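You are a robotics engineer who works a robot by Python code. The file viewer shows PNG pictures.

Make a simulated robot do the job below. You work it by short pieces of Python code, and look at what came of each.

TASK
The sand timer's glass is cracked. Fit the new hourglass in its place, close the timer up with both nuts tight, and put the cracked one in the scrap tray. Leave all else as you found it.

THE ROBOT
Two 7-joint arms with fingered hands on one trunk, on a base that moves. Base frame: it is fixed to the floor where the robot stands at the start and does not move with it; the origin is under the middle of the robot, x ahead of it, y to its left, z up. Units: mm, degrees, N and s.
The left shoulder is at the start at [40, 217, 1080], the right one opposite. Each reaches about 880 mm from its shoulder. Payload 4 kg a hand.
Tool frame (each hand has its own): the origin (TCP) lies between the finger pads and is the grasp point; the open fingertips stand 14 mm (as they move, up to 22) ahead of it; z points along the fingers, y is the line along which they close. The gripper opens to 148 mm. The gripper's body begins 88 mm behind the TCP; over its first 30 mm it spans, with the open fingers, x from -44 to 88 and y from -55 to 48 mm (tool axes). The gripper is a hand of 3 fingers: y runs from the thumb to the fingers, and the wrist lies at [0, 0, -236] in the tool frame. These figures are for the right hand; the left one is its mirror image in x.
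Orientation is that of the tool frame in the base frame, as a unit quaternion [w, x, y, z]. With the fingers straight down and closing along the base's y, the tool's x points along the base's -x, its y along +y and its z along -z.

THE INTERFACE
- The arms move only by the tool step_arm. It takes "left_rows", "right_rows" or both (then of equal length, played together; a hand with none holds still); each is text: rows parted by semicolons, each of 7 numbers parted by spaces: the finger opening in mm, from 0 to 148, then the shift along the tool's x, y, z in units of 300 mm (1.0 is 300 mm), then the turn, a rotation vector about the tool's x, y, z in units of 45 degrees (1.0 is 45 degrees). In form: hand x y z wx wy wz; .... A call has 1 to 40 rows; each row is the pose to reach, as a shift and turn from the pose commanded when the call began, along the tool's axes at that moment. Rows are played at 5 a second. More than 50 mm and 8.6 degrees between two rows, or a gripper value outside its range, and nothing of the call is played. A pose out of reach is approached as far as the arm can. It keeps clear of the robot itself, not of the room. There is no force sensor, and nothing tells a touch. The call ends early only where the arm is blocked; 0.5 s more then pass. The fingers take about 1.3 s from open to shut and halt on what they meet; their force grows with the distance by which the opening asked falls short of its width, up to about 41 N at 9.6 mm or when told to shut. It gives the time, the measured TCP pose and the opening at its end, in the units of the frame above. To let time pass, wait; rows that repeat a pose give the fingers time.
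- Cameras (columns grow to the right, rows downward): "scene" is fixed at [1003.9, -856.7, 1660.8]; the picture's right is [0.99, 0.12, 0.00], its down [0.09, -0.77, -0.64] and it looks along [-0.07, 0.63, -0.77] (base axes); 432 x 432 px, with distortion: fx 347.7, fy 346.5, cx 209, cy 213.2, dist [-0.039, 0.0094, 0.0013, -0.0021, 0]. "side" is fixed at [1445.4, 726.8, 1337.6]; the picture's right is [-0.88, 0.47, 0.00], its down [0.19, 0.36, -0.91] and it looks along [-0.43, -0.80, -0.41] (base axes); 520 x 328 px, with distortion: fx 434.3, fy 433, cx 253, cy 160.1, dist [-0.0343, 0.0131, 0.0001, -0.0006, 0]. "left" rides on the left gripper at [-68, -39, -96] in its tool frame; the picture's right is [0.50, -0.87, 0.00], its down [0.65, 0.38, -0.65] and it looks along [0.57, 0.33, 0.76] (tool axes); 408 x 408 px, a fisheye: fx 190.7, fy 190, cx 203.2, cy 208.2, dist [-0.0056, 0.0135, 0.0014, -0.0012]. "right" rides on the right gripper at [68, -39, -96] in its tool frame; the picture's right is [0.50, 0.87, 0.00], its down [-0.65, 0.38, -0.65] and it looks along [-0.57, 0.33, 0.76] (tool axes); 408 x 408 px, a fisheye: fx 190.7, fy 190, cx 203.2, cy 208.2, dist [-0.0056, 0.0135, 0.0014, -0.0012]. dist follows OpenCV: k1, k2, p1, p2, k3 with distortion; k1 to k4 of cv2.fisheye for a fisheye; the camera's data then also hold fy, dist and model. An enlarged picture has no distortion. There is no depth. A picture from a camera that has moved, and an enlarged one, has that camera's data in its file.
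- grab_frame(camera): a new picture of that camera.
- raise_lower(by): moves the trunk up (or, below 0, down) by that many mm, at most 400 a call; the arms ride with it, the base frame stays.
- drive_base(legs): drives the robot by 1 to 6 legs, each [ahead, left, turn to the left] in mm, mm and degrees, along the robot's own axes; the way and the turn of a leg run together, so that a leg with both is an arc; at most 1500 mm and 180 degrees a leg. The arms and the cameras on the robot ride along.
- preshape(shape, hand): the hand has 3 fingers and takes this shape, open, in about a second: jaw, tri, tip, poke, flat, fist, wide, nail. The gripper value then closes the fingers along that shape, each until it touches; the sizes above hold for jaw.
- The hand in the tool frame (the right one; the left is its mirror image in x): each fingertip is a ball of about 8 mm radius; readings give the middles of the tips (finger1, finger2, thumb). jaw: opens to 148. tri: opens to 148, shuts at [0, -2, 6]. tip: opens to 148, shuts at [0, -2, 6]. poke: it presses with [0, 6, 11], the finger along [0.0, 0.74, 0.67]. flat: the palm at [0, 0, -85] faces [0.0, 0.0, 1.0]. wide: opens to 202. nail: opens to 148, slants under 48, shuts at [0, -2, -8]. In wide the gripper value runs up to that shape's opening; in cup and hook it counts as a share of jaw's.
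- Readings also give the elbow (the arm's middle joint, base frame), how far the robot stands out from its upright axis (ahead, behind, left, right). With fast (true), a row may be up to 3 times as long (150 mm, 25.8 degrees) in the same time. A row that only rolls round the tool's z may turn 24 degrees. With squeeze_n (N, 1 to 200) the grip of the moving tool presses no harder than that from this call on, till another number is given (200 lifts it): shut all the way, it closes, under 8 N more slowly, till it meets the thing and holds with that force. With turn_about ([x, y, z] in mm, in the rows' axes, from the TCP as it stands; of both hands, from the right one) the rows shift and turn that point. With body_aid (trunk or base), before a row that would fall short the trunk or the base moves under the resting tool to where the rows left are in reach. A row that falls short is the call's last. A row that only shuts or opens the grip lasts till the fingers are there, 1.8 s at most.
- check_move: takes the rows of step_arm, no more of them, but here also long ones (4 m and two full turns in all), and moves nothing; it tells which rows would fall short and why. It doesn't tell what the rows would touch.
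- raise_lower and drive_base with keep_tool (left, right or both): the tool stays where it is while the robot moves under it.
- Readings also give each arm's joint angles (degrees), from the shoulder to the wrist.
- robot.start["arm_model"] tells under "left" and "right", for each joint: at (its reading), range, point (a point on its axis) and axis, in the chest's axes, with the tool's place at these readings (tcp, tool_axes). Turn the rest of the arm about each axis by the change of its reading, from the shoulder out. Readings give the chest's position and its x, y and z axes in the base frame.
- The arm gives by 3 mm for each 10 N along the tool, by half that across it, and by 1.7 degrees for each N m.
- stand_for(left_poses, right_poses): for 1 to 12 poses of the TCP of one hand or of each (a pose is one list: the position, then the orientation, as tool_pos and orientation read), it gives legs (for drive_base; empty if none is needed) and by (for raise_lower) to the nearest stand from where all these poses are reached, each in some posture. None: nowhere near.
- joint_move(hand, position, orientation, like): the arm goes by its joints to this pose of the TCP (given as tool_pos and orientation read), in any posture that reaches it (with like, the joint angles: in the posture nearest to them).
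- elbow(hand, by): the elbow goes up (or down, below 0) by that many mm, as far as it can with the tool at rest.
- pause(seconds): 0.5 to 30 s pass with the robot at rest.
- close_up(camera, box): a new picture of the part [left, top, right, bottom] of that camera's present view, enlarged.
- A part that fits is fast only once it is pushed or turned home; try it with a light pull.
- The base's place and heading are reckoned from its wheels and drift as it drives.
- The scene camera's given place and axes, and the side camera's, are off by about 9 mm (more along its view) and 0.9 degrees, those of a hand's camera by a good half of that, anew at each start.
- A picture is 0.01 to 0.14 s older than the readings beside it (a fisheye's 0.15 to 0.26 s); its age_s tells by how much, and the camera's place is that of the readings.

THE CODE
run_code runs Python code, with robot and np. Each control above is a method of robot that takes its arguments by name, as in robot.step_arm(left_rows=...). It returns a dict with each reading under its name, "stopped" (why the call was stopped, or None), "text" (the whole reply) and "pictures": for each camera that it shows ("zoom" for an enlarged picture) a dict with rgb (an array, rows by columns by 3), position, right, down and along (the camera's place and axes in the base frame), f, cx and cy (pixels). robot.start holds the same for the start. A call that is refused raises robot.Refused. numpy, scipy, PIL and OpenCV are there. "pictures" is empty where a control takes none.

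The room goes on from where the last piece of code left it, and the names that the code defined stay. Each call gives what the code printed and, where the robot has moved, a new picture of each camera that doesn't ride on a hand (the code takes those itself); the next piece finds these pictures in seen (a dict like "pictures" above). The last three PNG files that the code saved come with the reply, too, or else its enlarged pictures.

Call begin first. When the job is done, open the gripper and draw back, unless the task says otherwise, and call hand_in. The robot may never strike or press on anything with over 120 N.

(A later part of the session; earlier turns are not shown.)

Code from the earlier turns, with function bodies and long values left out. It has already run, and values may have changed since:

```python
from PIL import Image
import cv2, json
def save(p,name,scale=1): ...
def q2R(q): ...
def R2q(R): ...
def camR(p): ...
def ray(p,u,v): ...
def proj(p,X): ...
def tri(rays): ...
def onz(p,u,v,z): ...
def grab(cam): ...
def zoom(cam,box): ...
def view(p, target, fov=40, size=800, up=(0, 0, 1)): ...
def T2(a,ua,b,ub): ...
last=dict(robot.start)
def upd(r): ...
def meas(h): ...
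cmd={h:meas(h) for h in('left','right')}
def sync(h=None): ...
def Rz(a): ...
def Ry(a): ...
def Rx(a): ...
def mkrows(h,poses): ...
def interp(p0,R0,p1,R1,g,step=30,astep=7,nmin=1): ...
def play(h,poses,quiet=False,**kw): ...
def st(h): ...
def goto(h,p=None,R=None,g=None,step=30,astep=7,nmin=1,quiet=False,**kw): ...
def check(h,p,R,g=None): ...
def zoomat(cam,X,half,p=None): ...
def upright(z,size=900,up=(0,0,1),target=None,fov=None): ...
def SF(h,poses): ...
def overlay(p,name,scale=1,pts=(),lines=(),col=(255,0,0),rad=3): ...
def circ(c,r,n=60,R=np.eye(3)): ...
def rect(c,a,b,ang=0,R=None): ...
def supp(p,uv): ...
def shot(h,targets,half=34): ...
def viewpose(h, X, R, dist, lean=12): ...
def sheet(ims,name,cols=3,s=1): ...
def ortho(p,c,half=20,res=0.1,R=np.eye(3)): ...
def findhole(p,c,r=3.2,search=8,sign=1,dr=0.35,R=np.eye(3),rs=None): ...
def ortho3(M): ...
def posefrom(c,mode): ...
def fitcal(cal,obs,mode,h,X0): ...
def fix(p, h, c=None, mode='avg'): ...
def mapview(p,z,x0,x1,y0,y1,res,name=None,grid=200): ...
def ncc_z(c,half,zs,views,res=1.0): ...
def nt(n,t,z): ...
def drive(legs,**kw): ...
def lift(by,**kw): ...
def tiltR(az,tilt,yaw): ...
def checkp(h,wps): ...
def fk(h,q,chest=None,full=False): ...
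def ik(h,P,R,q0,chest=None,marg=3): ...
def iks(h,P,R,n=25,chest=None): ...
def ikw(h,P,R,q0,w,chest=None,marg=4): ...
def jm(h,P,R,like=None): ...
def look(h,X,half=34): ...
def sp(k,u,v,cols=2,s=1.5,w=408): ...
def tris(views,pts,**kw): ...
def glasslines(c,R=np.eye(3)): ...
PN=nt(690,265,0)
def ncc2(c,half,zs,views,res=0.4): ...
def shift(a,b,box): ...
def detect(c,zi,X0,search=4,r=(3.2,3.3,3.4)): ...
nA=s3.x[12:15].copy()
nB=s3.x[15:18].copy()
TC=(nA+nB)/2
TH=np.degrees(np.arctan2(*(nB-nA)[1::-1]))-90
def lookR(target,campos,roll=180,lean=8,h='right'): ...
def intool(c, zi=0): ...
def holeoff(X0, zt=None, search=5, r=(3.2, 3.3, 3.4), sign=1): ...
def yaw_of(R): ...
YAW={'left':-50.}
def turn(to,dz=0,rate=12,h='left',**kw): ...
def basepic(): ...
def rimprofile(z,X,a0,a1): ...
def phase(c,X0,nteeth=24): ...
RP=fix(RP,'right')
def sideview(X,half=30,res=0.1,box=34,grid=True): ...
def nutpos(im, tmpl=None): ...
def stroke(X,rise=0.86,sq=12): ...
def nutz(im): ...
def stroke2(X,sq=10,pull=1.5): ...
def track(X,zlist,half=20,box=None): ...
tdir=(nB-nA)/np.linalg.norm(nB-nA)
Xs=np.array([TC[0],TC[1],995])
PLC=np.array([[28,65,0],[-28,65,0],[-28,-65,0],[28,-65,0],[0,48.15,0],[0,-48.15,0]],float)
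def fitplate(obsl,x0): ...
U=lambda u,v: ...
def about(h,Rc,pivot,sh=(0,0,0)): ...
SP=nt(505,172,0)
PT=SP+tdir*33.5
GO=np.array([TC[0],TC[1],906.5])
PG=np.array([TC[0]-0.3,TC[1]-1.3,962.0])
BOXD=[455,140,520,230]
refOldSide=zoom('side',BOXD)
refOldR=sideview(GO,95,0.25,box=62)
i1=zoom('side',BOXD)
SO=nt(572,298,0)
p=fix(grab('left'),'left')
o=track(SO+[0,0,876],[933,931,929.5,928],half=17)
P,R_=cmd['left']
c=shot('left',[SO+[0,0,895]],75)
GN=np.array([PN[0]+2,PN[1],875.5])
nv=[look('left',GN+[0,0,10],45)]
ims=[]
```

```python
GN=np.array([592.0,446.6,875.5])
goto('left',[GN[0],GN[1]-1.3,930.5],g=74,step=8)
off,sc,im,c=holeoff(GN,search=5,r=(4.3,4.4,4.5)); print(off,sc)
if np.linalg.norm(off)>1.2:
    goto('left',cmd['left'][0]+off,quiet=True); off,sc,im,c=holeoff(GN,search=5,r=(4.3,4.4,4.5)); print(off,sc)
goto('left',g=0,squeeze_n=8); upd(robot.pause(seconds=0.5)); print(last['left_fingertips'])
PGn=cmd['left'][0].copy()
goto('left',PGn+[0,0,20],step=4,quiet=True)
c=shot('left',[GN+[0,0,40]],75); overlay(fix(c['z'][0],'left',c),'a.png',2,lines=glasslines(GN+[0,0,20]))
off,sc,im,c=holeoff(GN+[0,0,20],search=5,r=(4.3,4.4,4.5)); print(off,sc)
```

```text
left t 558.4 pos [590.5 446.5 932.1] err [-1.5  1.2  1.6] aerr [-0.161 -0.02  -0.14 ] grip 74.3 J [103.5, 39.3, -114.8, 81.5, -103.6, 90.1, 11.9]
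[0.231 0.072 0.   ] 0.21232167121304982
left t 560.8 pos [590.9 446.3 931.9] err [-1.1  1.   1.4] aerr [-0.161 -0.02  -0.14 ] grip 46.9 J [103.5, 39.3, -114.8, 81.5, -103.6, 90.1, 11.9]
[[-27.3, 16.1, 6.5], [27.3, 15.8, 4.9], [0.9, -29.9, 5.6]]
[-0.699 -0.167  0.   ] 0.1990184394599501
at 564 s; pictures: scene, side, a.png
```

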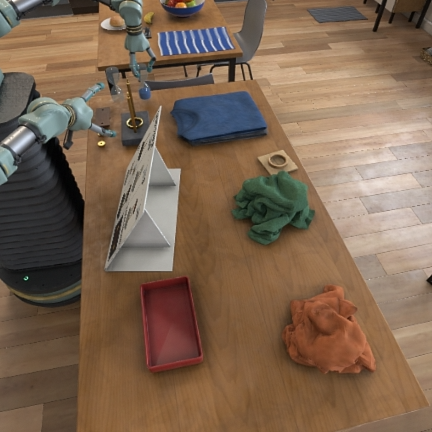

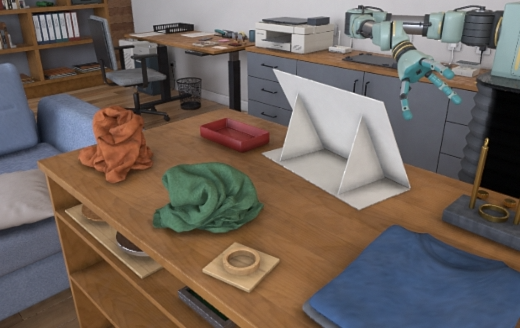

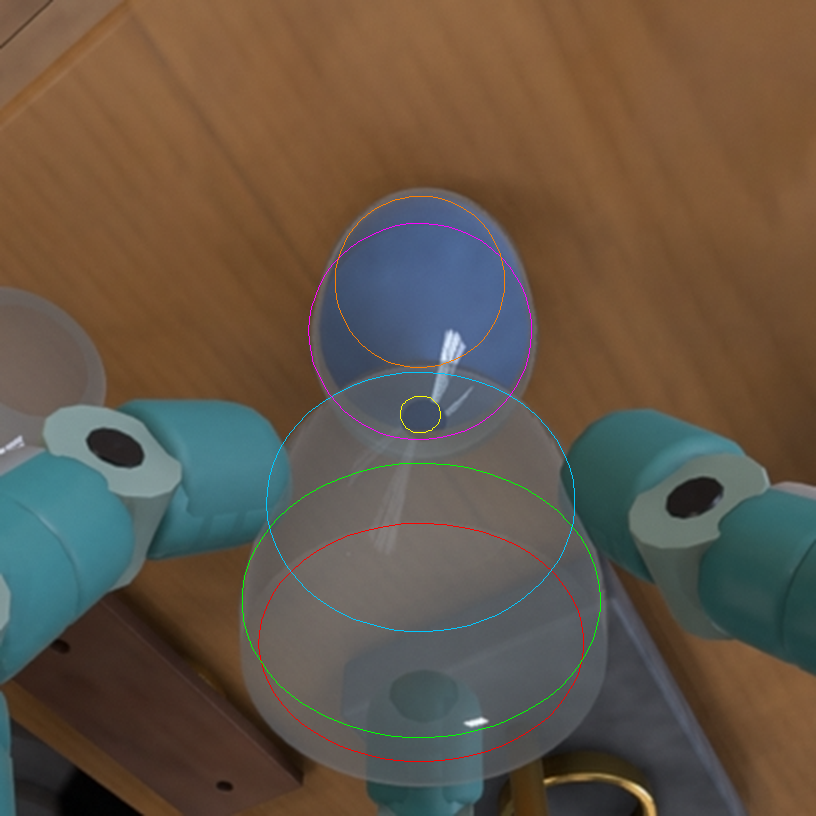

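```python
goto('left',[PGn[0],PGn[1],1160],step=20,quiet=True)
goto('left',[PG[0],PG[1],1160],step=20,quiet=True)
goto('left',[PG[0],PG[1],1060],step=12,quiet=True)
goto('left',[PG[0],PG[1],979],step=8)
c=shot('left',[GO+[0,0,0]],50); zL=fix(c['z'][0],'left',c)
ringv=sideview(np.array([TC[0],TC[1],850]),50,0.15,box=34); dS=zoom('side',[470,180,520,230]); dC=zoom('scene',[112,100,157,145])
sheet([c['z'][0],ringv],'a.png',cols=2,s=1.3); sheet([dS,dC],'b.png',cols=2,s=1.7)
```

```text
left t 575.1 pos [596.4 234.7 980.2] err [-0.559  2.484  1.2  ] aerr [-0.091  0.07  -0.14 ] grip 46.8 J [106.2, 20.1, -107.0, 90.2, -103.0, 94.4, 38.2]
at 576 s; pictures: scene, side, a.png, b.png
```

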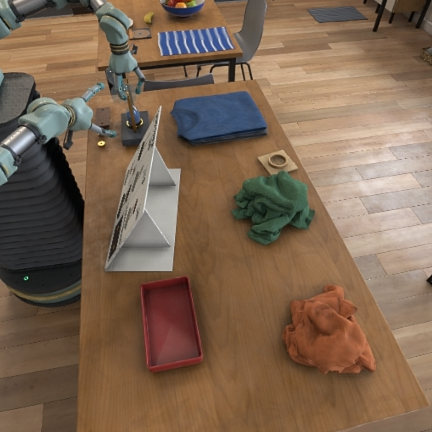

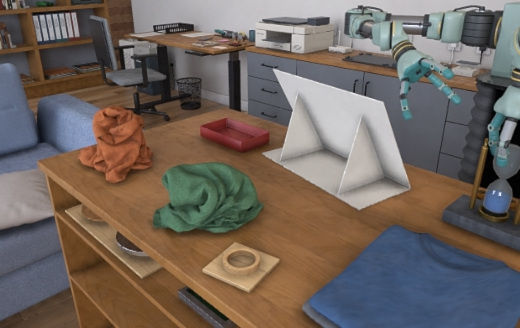

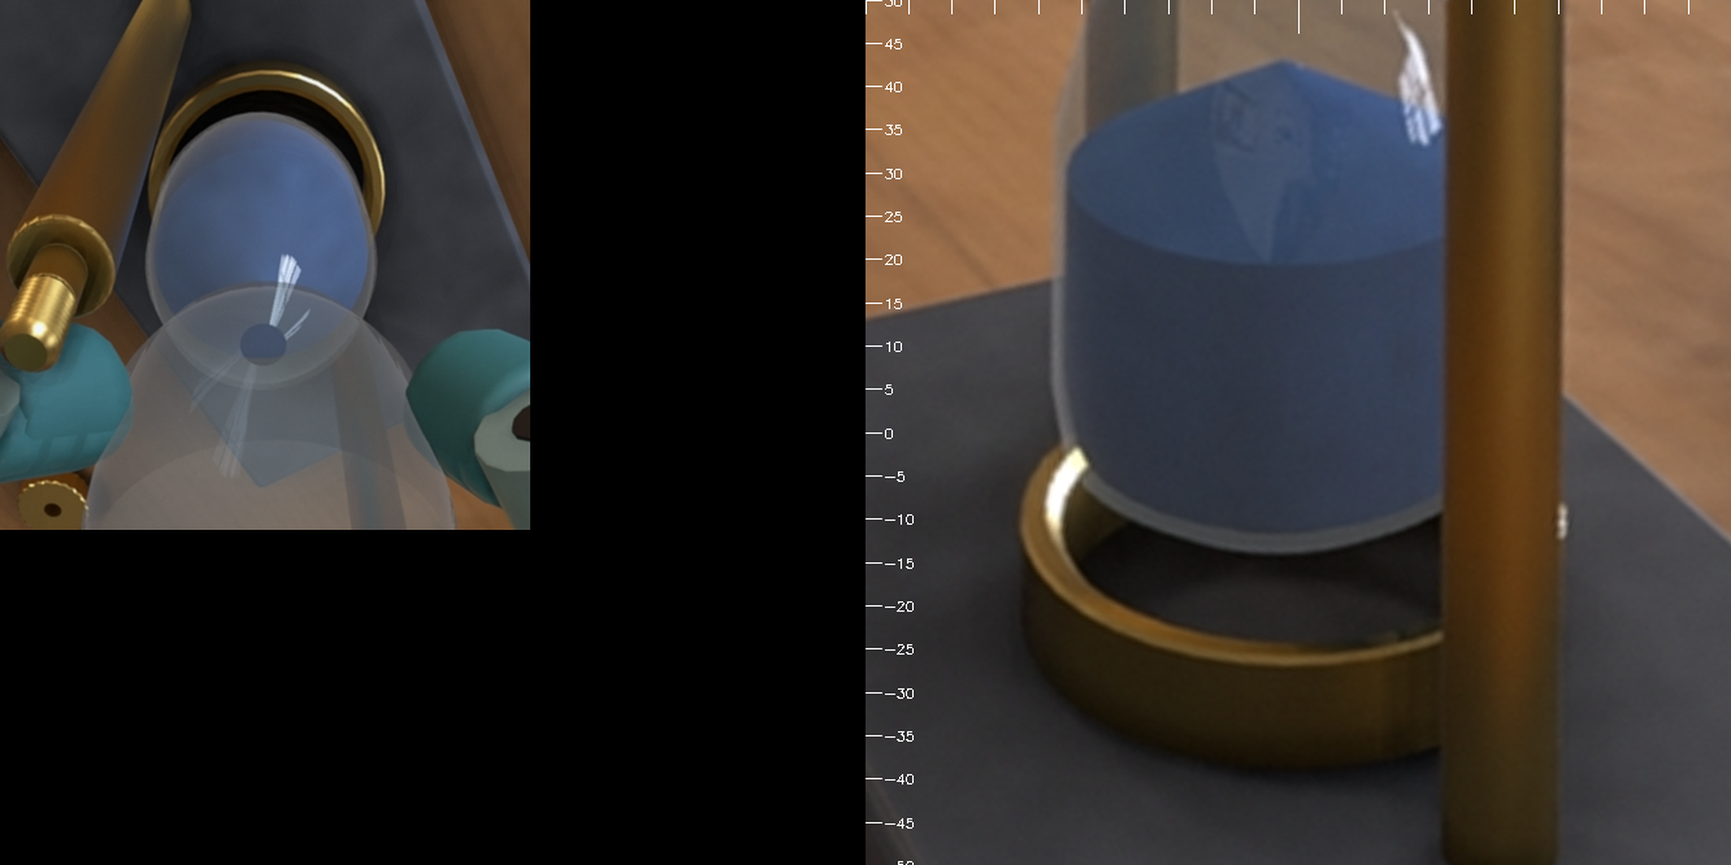

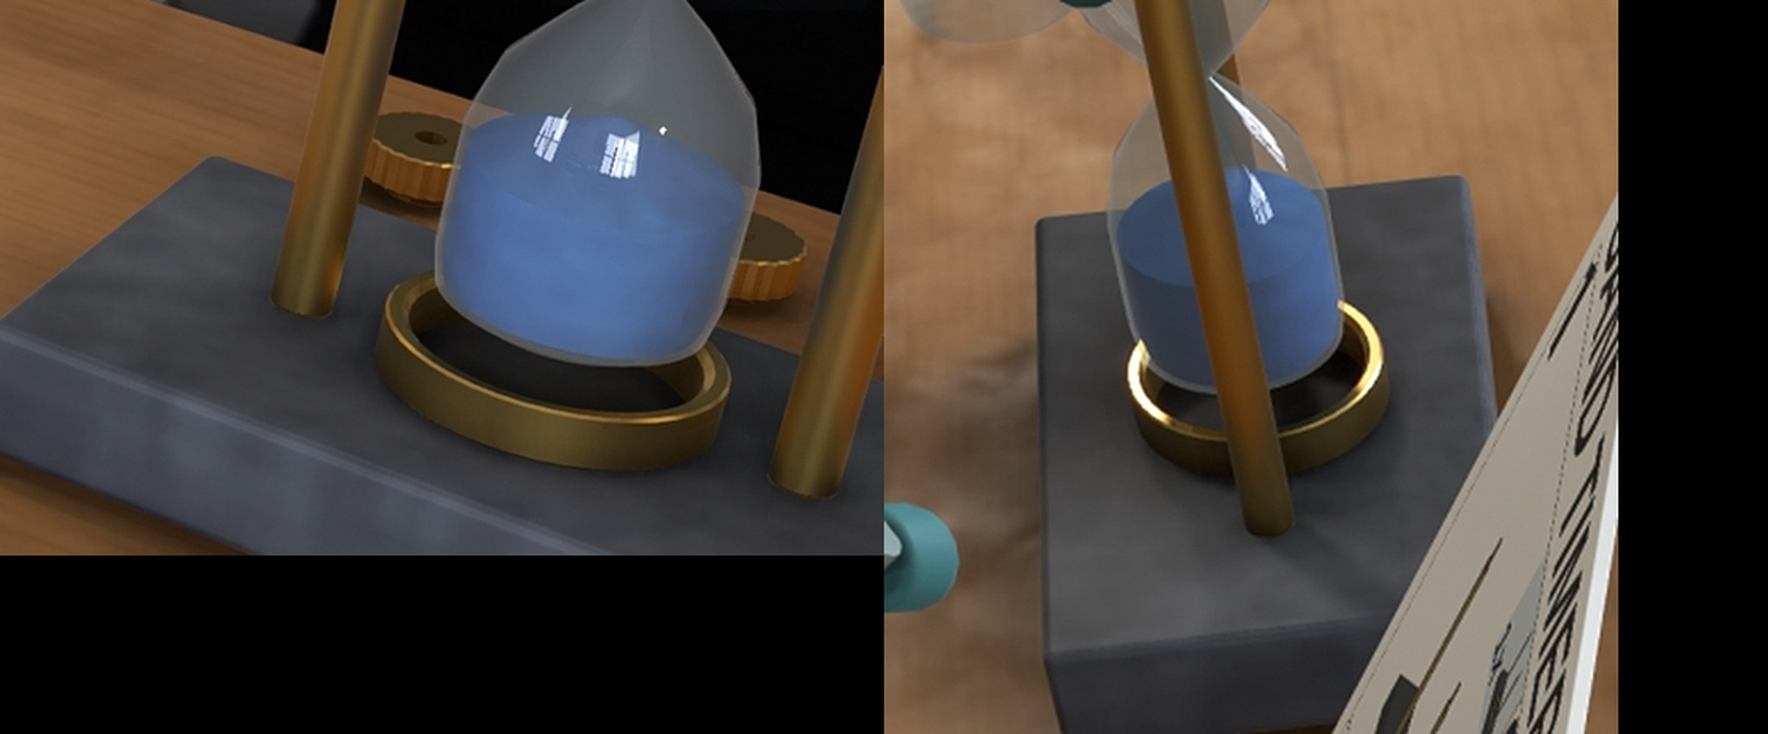

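```python
PGs=PG+[1.0,-1.2,0]
goto('left',[PGs[0],PGs[1],970],step=3,quiet=True)
ims=[]
for zt in (966,963.5,962,960.5):
    goto('left',[PGs[0],PGs[1],zt],step=2,quiet=True); upd(robot.pause(seconds=0.5)); im=sideview(np.array([TC[0],TC[1],850]),50,0.2,box=34); ims.append(im)
    print(zt,last['left_tool_pos'],None if len(ims)<2 else shift(dict(rgb=ims[-2]),dict(rgb=im),[150,50,320,240])*0.2)
sheet(ims,'a.png',cols=4,s=0.85); sheet([refOldSide,zoom('side',BOXD)],'b.png',cols=2,s=1.6)
```

```text
966 [597.9, 232.6, 967.3] None
963.5 [598.8, 233.1, 964.2] [-0.052  3.149  0.199]
962 [598.1, 232.2, 963.8] [0.031 0.295 0.2  ]
960.5 [597.9, 232.1, 963.6] [-0.091  0.058  0.2  ]
at 581 s; pictures: scene, side, a.png, b.png
```

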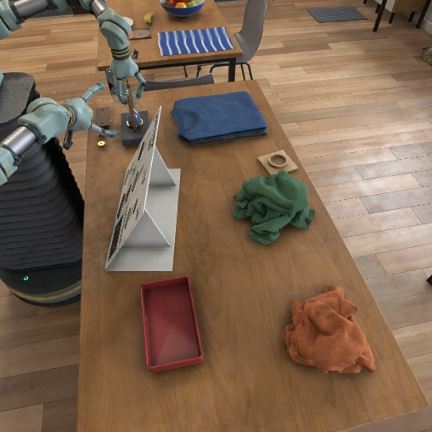

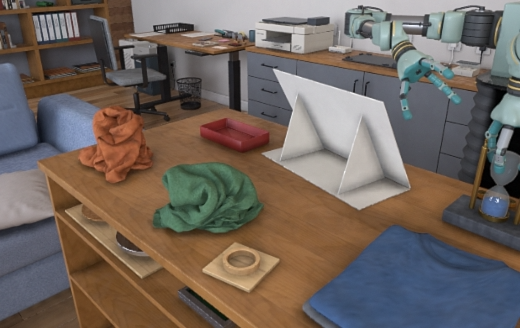

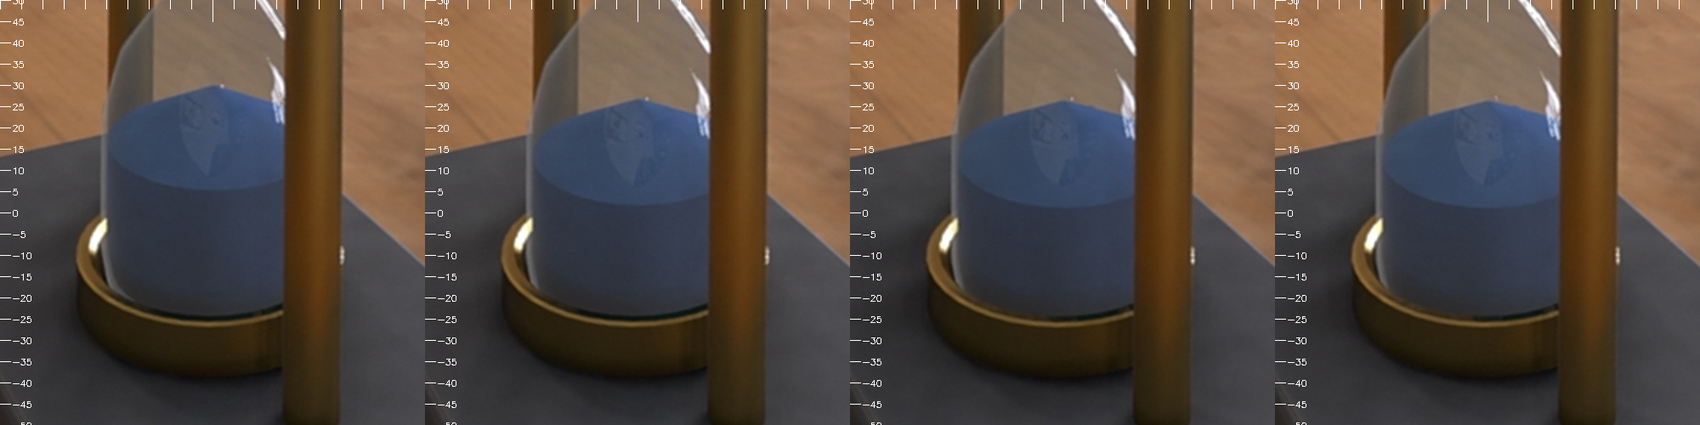

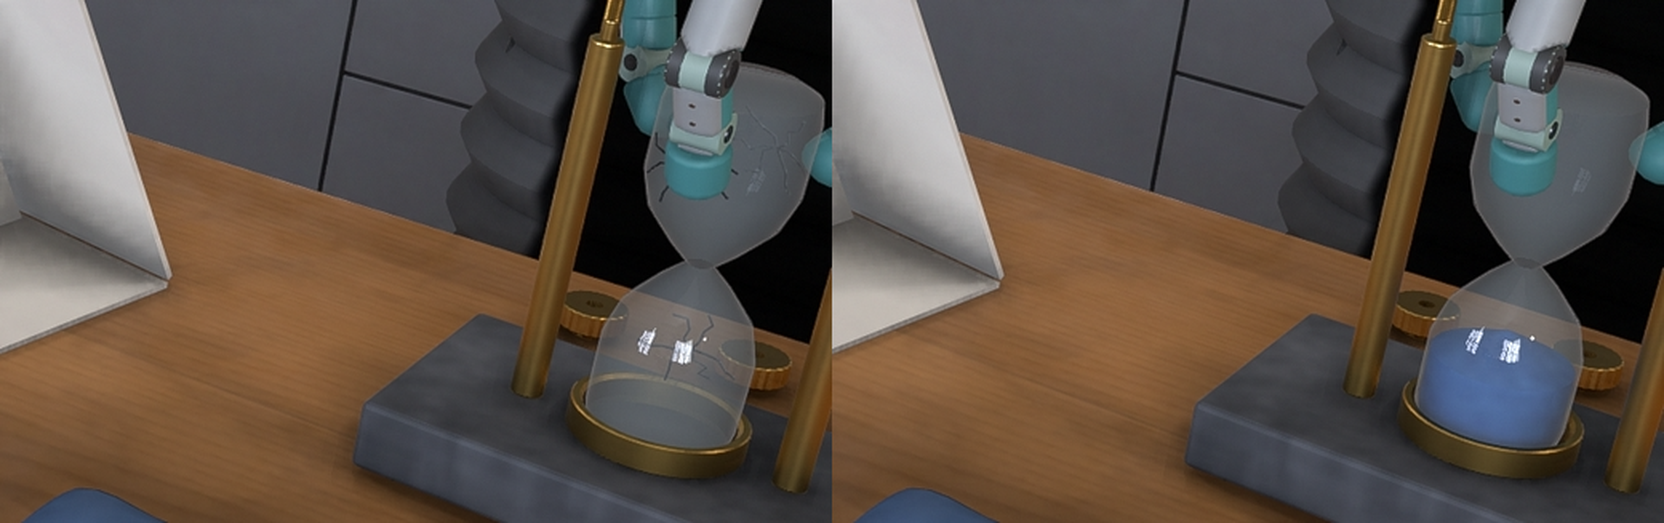

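```python
goto('left',[PGs[0],PGs[1],966.5],step=3,quiet=True)
goto('left',[PG[0]-0.2,PG[1]+0.1,966.5],quiet=True)
goto('left',[PG[0]-0.2,PG[1]+0.1,962],step=2,quiet=True)
P,R_=cmd['left']; play('left',[(P,R_,g) for g in (47,51,56,62,72,72)],quiet=True)
goto('left',P+[0,0,65],step=8,quiet=True)
def necks():
    out=[]
    for y in (TH+90,TH+180,TH+90,TH):
        if abs(YAW['left']-y)>1: turn(y,rate=20,quiet=True)
        c=shot('left',[GO,nA-[0,0,2.7],nB-[0,0,2.7]],34)
        X,rr,sc,im=findhole(fix(c['z'][0],'left',c),GO,r=4.4,search=5); print(y,X-GO,sc); out.append(c)
    return out
cs=necks()
sheet([refOldSide,zoom('side',BOXD)],'b.png',cols=2,s=1.6); sheet([refOldR,sideview(GO,95,0.25,box=62)],'a.png',cols=2)
```

```text
104.5204695791691 [-0.65  0.05  0.  ] 0.22753178868583437
194.52046957916912 [-0.15  0.05  0.  ] 0.15222656183768735
104.5204695791691 [-0.95  0.15  0.  ] 0.22896529235094387
14.520469579169102 [-1.05  1.35  0.  ] 0.24658668053060157
at 595 s; pictures: scene, side, b.png, a.png
```

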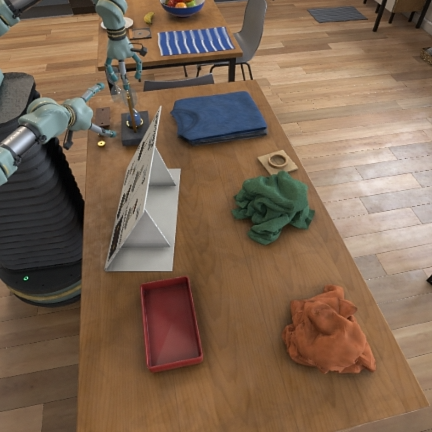

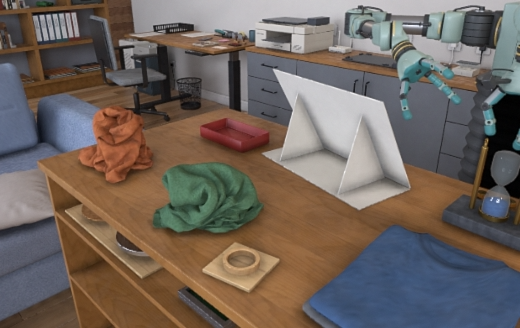

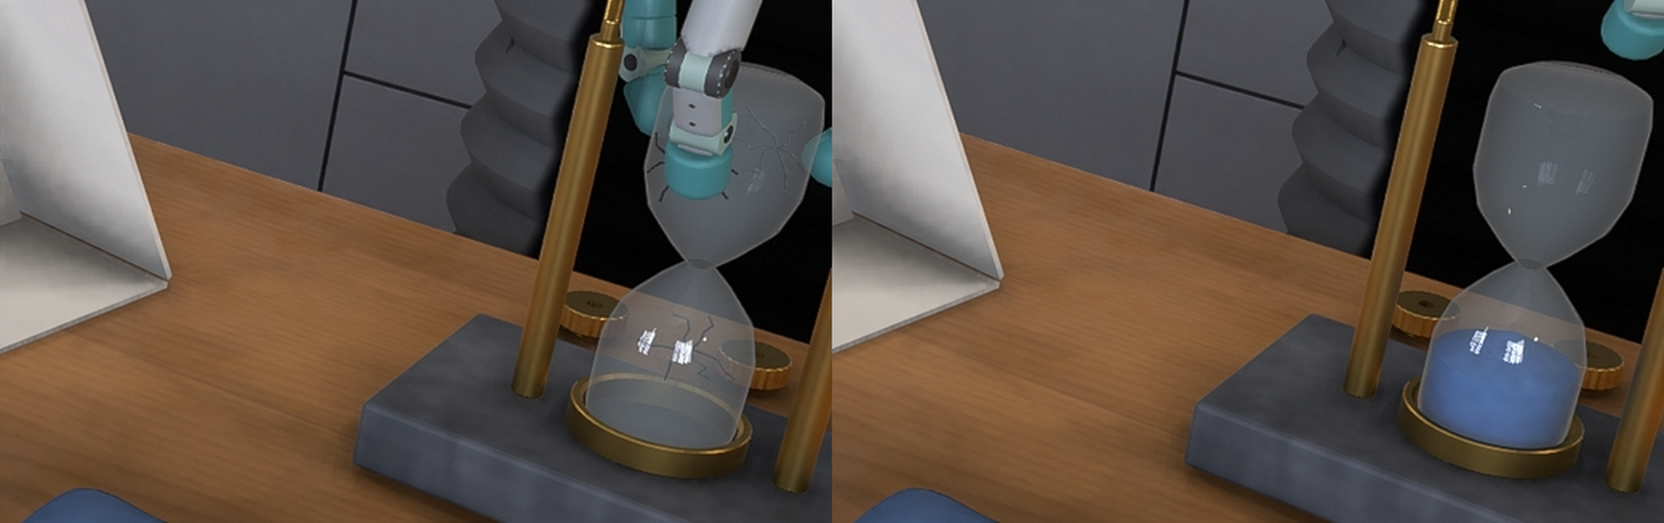

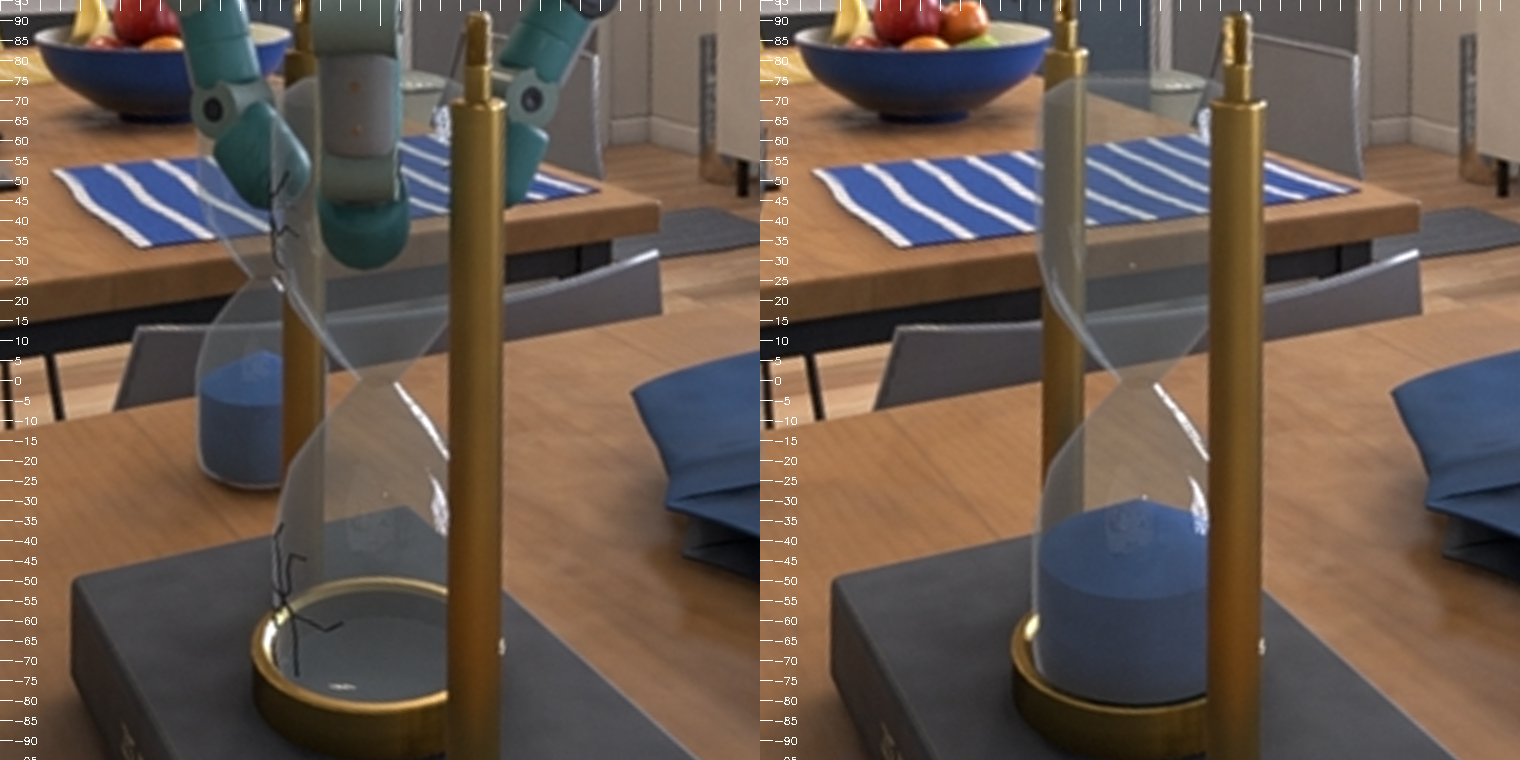

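```python
goto('left',[PG[0],PG[1],1055],step=15,quiet=True); turn(TH+180,rate=20,quiet=True)
goto('left',[PT[0],PT[1],1055],g=86,step=25,quiet=True)
goto('left',[PT[0],PT[1],845],step=20)
def plateholes(C,zt,search=6):
    HA=np.array([C[0],C[1],zt])-tdir*48.15; HB=np.array([C[0],C[1],zt])+tdir*48.15
    c=shot('left',[HA,HB],25); out=[];ims=[]
    for j,X0 in enumerate([HA,HB]):
        X,rr,sc,im=findhole(fix(c['z'][j],'left',c),X0,search=search,rs=[3.9,4.0,4.1,4.2]); out.append(X); ims.append(im); print('AB'[j],X,rr,round(sc,2))
    d=out[1]-out[0]; print('centre',(out[0]+out[1])/2,'len',np.linalg.norm(d),'ang',np.degrees(np.arctan2(d[1],d[0]))-90-TH)
    return out,ims,c
H,ims,c=plateholes(SP,812.5); sheet(ims+c['z'],'a.png',cols=4)
overlay(fix(c['full'],'left',c),'b.png',2.2,lines=[rect([SP[0],SP[1],812.5],28,65,TH)])
```

```text
left t 603.8 pos [428.3 338.9 846.5] err [-0.796  1.172  1.5  ] aerr [0.114 0.014 0.184] grip 85.5 J [91.5, 48.0, -112.5, 125.8, -127.3, 85.8, 145.2]
A [453.168 256.886 812.5  ] 3.9 0.74
B [428.023 351.21  812.5  ] 3.9 0.53
centre [440.595 304.048 812.5  ] len 97.61804442541475 ang 0.40631719400450095
at 604 s; pictures: scene, side, a.png, b.png
```

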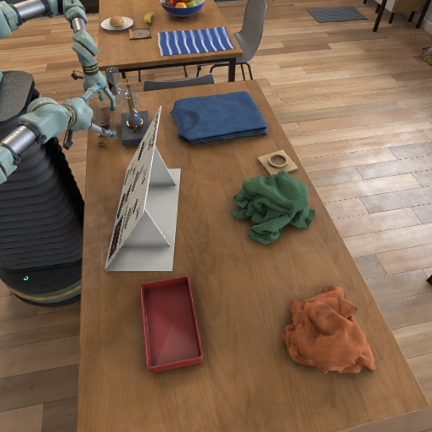

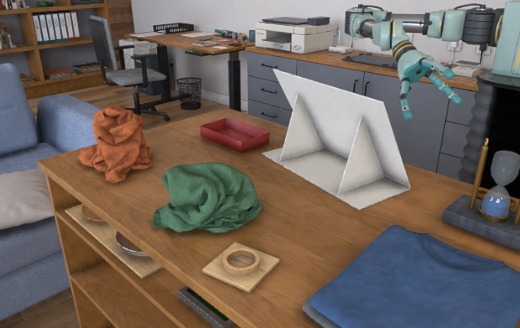

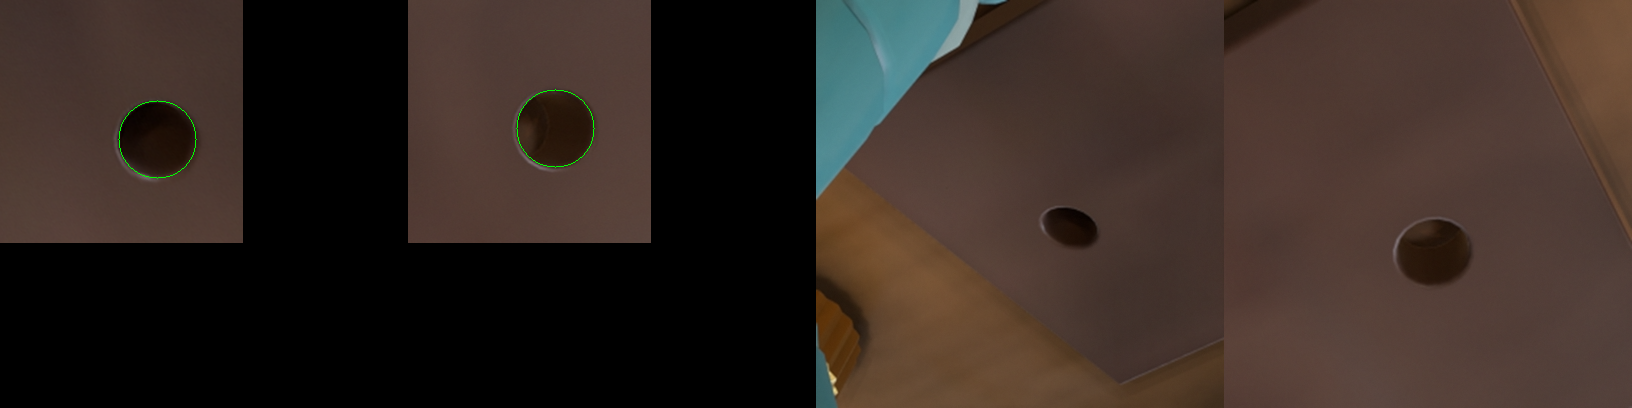

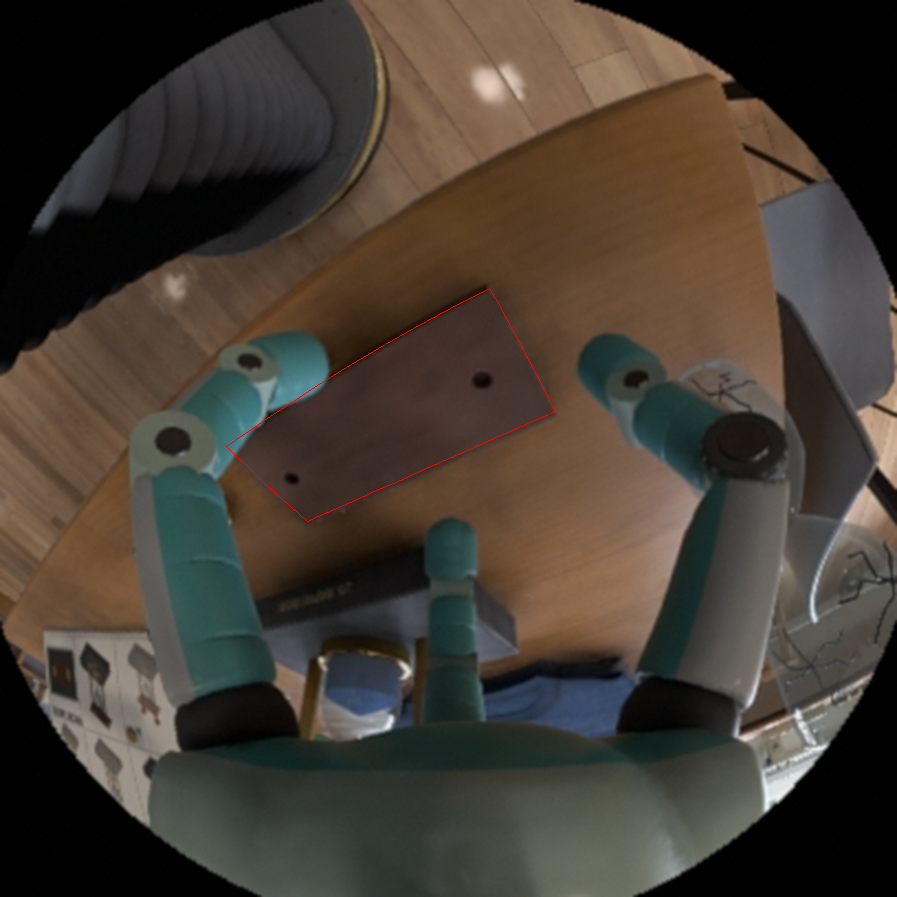

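```python
PTg=np.array([439.2,304.8,0])+tdir*32+[0.3,-1.4,814.2]
turn(TH+180.4,quiet=True)
goto('left',PTg,step=5)
goto('left',g=74,nmin=2,quiet=True)
goto('left',g=0,squeeze_n=9); upd(robot.pause(seconds=1.5)); print(last['left_fingertips'])
goto('left',PTg+[0,0,15],step=3,quiet=True); upd(robot.pause(seconds=1)); print(last['left_fingertips'])
H,ims,c=plateholes([439.2,304.8],828.5); sheet(ims+c['z'],'a.png',cols=4)
overlay(fix(c['full'],'left',c),'b.png',2.2,lines=[rect([439.2,304.8,828.5],28,65,TH+0.4)])
u,v=proj(RP,SP+[0,0,825])[0]; save(upright(zoom('right',[u-30,v-30,u+30,v+30]),800),'c.png')
```

```text
left t 606.4 pos [433.4 335.8 814.8] err [1.923 1.422 0.6  ] aerr [ 0.114  0.015 -0.216] grip 85.4 J [87.2, 46.5, -113.0, 123.3, -130.5, 83.6, 146.5]
left t 609.2 pos [433.2 335.8 814.6] err [1.723 1.422 0.4  ] aerr [ 0.114  0.015 -0.216] grip 58.8 J [87.2, 46.6, -113.0, 123.3, -130.5, 83.5, 146.5]
[[-33.8, 18.4, 5.5], [33.7, 17.8, 5.5], [-0.1, -33.4, 4.4]]
[[-34.2, 19.4, 5.9], [33.0, 20.2, 6.6], [0.2, -33.3, 4.9]]
A [452.272 252.288 828.5  ] 3.9 0.5
B [432.128 345.512 828.5  ] 3.9 0.13
centre [442.2 298.9 828.5] len 95.37573480583845 ang -2.3268347727537844
at 614 s; pictures: scene, side, a.png, b.png, c.png
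```

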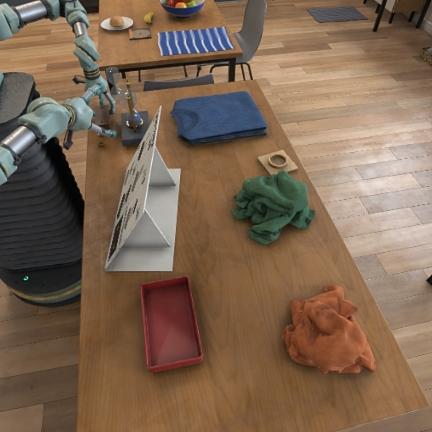

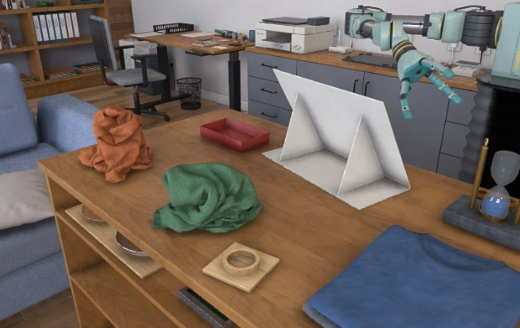

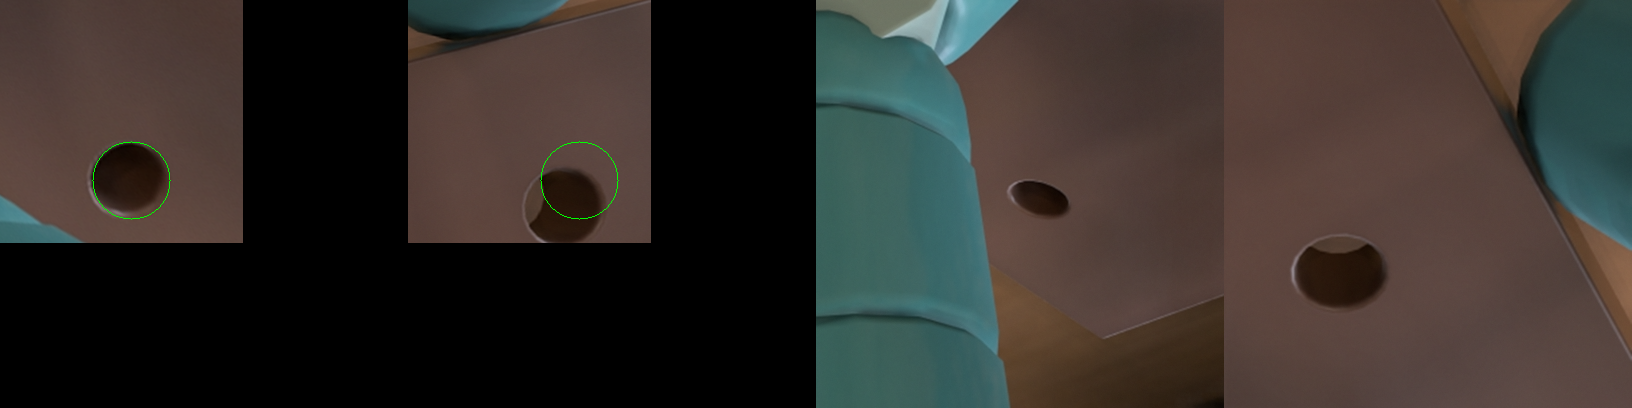

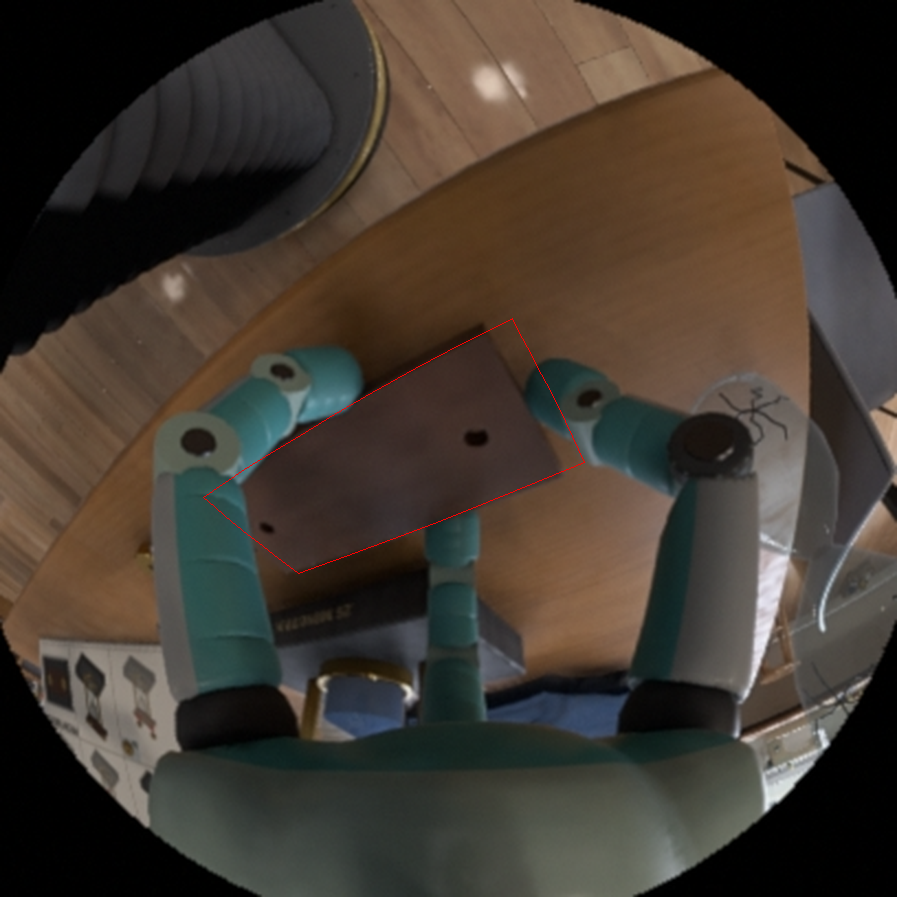

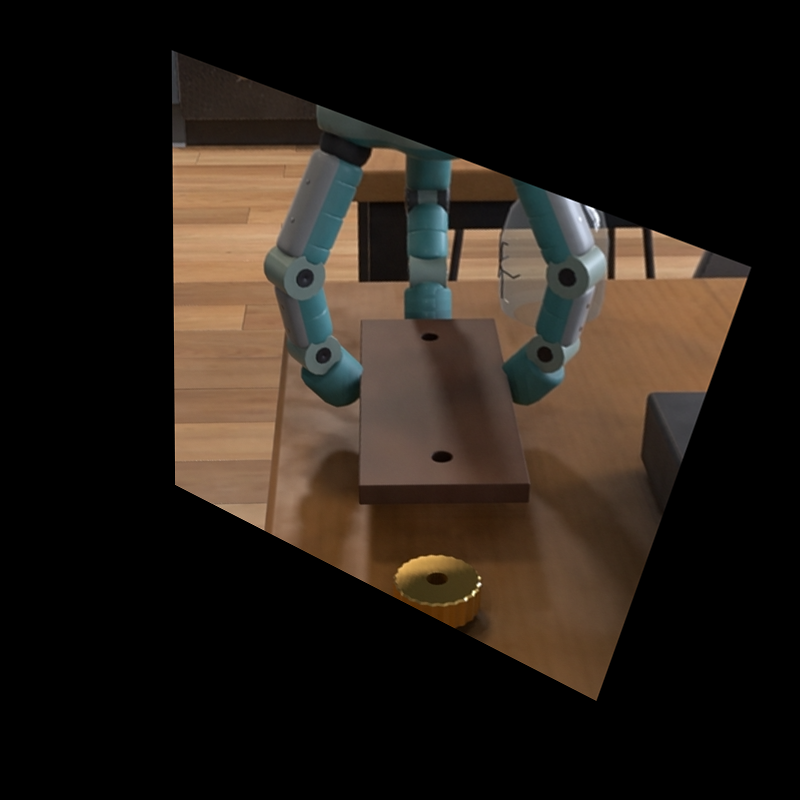

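```python
goto('left',[PTg[0],PTg[1],1040],step=15,quiet=True); print(last['left_fingertips'])
P=TC+tdir*39+[0.3,-1.4,0]; P[2]=1040
goto('left',P,step=15,quiet=True); print(last['left_fingertips'])
P[2]=1030; goto('left',P,step=5)
C0=np.array([TC[0],TC[1],1029.])
cor=[C0+Rz(TH)@PLC[i] for i in (0,1,3,4,5)]
cq=shot('left',cor,20); zz=[fix(z,'left',cq) for z in cq['z']]
ims=[]
for z,X in zip(zz,cor):
    im=ortho(z,X,10,0.05,R=Rz(TH))[0].copy(); cv2.drawMarker(im,(200,200),(0,255,0),0,20); ims.append(im)
sheet(ims,'a.png',cols=5,s=0.9)
Image.fromarray(sideview(Xs+[0,0,15],60,0.1,box=42)).save('b.png')
```

```text
[[-34.2, 19.4, 5.9], [33.0, 20.2, 6.6], [-0.1, -32.4, 4.9]]
[[-35.5, 15.5, 5.4], [34.4, 15.4, 4.9], [0.5, -30.2, 4.4]]
left t 621.0 pos [ 587.4  271.4 1032.1] err [-0.381  1.53   2.1  ] aerr [-0.341 -0.045  0.14 ] grip 57.1 J [110.1, 25.4, -104.1, 90.6, -103.5, 101.7, 121.5]
at 621 s; pictures: scene, side, a.png, b.png
```

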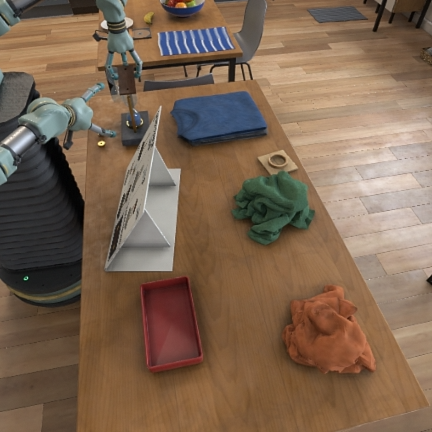

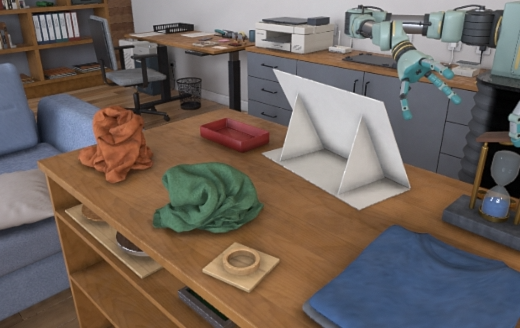

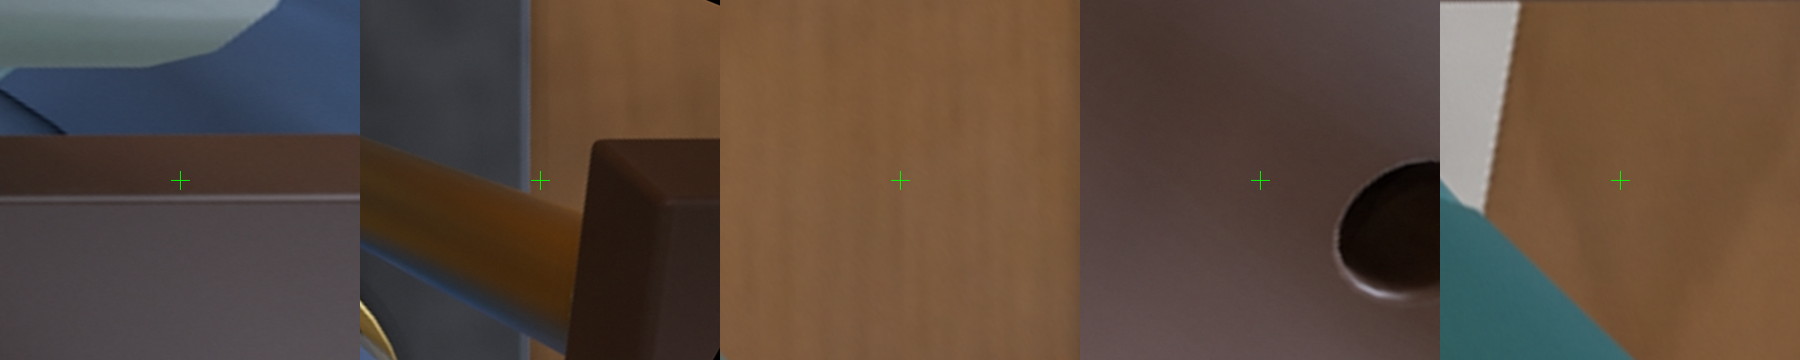

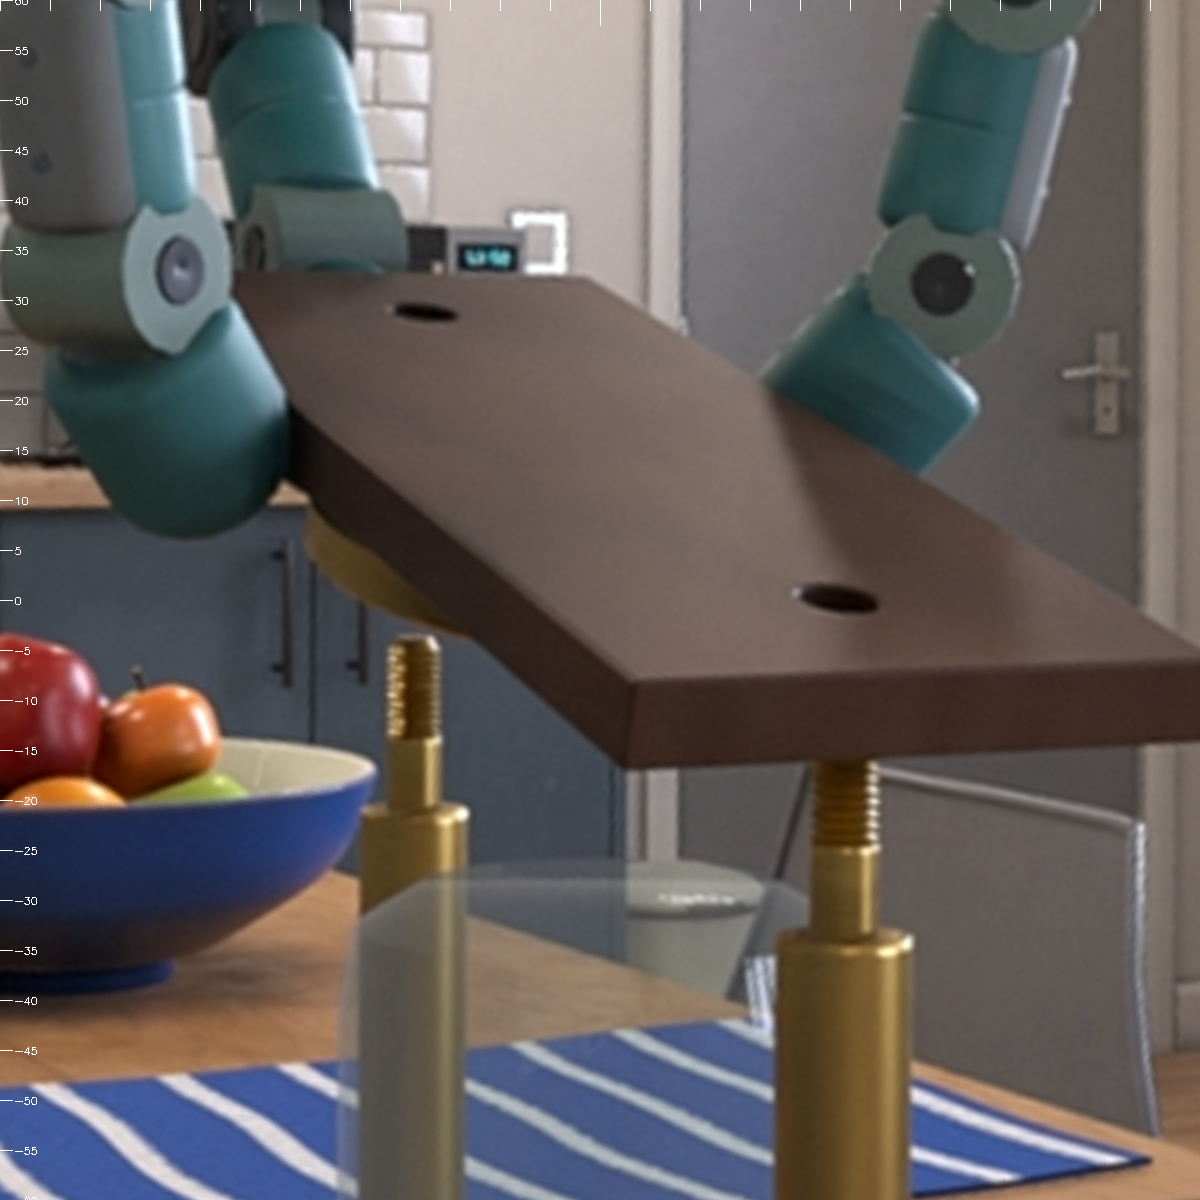

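```python
pf=grab('left'); P,R=meas('left'); cq=dict(h='left',full=pf,P=P,R=R,cmd=cmd['left']); f=fix(pf,'left',cq)
z1=fix(zoom('left',[95,135,275,275]),'left',cq); save(z1,'a.png',2.6)
Image.fromarray(sideview(Xs+[0,0,15],60,0.1,box=42)).save('b.png')
zD=zoom('side',[470,120,520,160]); save(zD,'c.png',2)
```

```text
at 621 s; pictures: a.png, b.png, c.png
```

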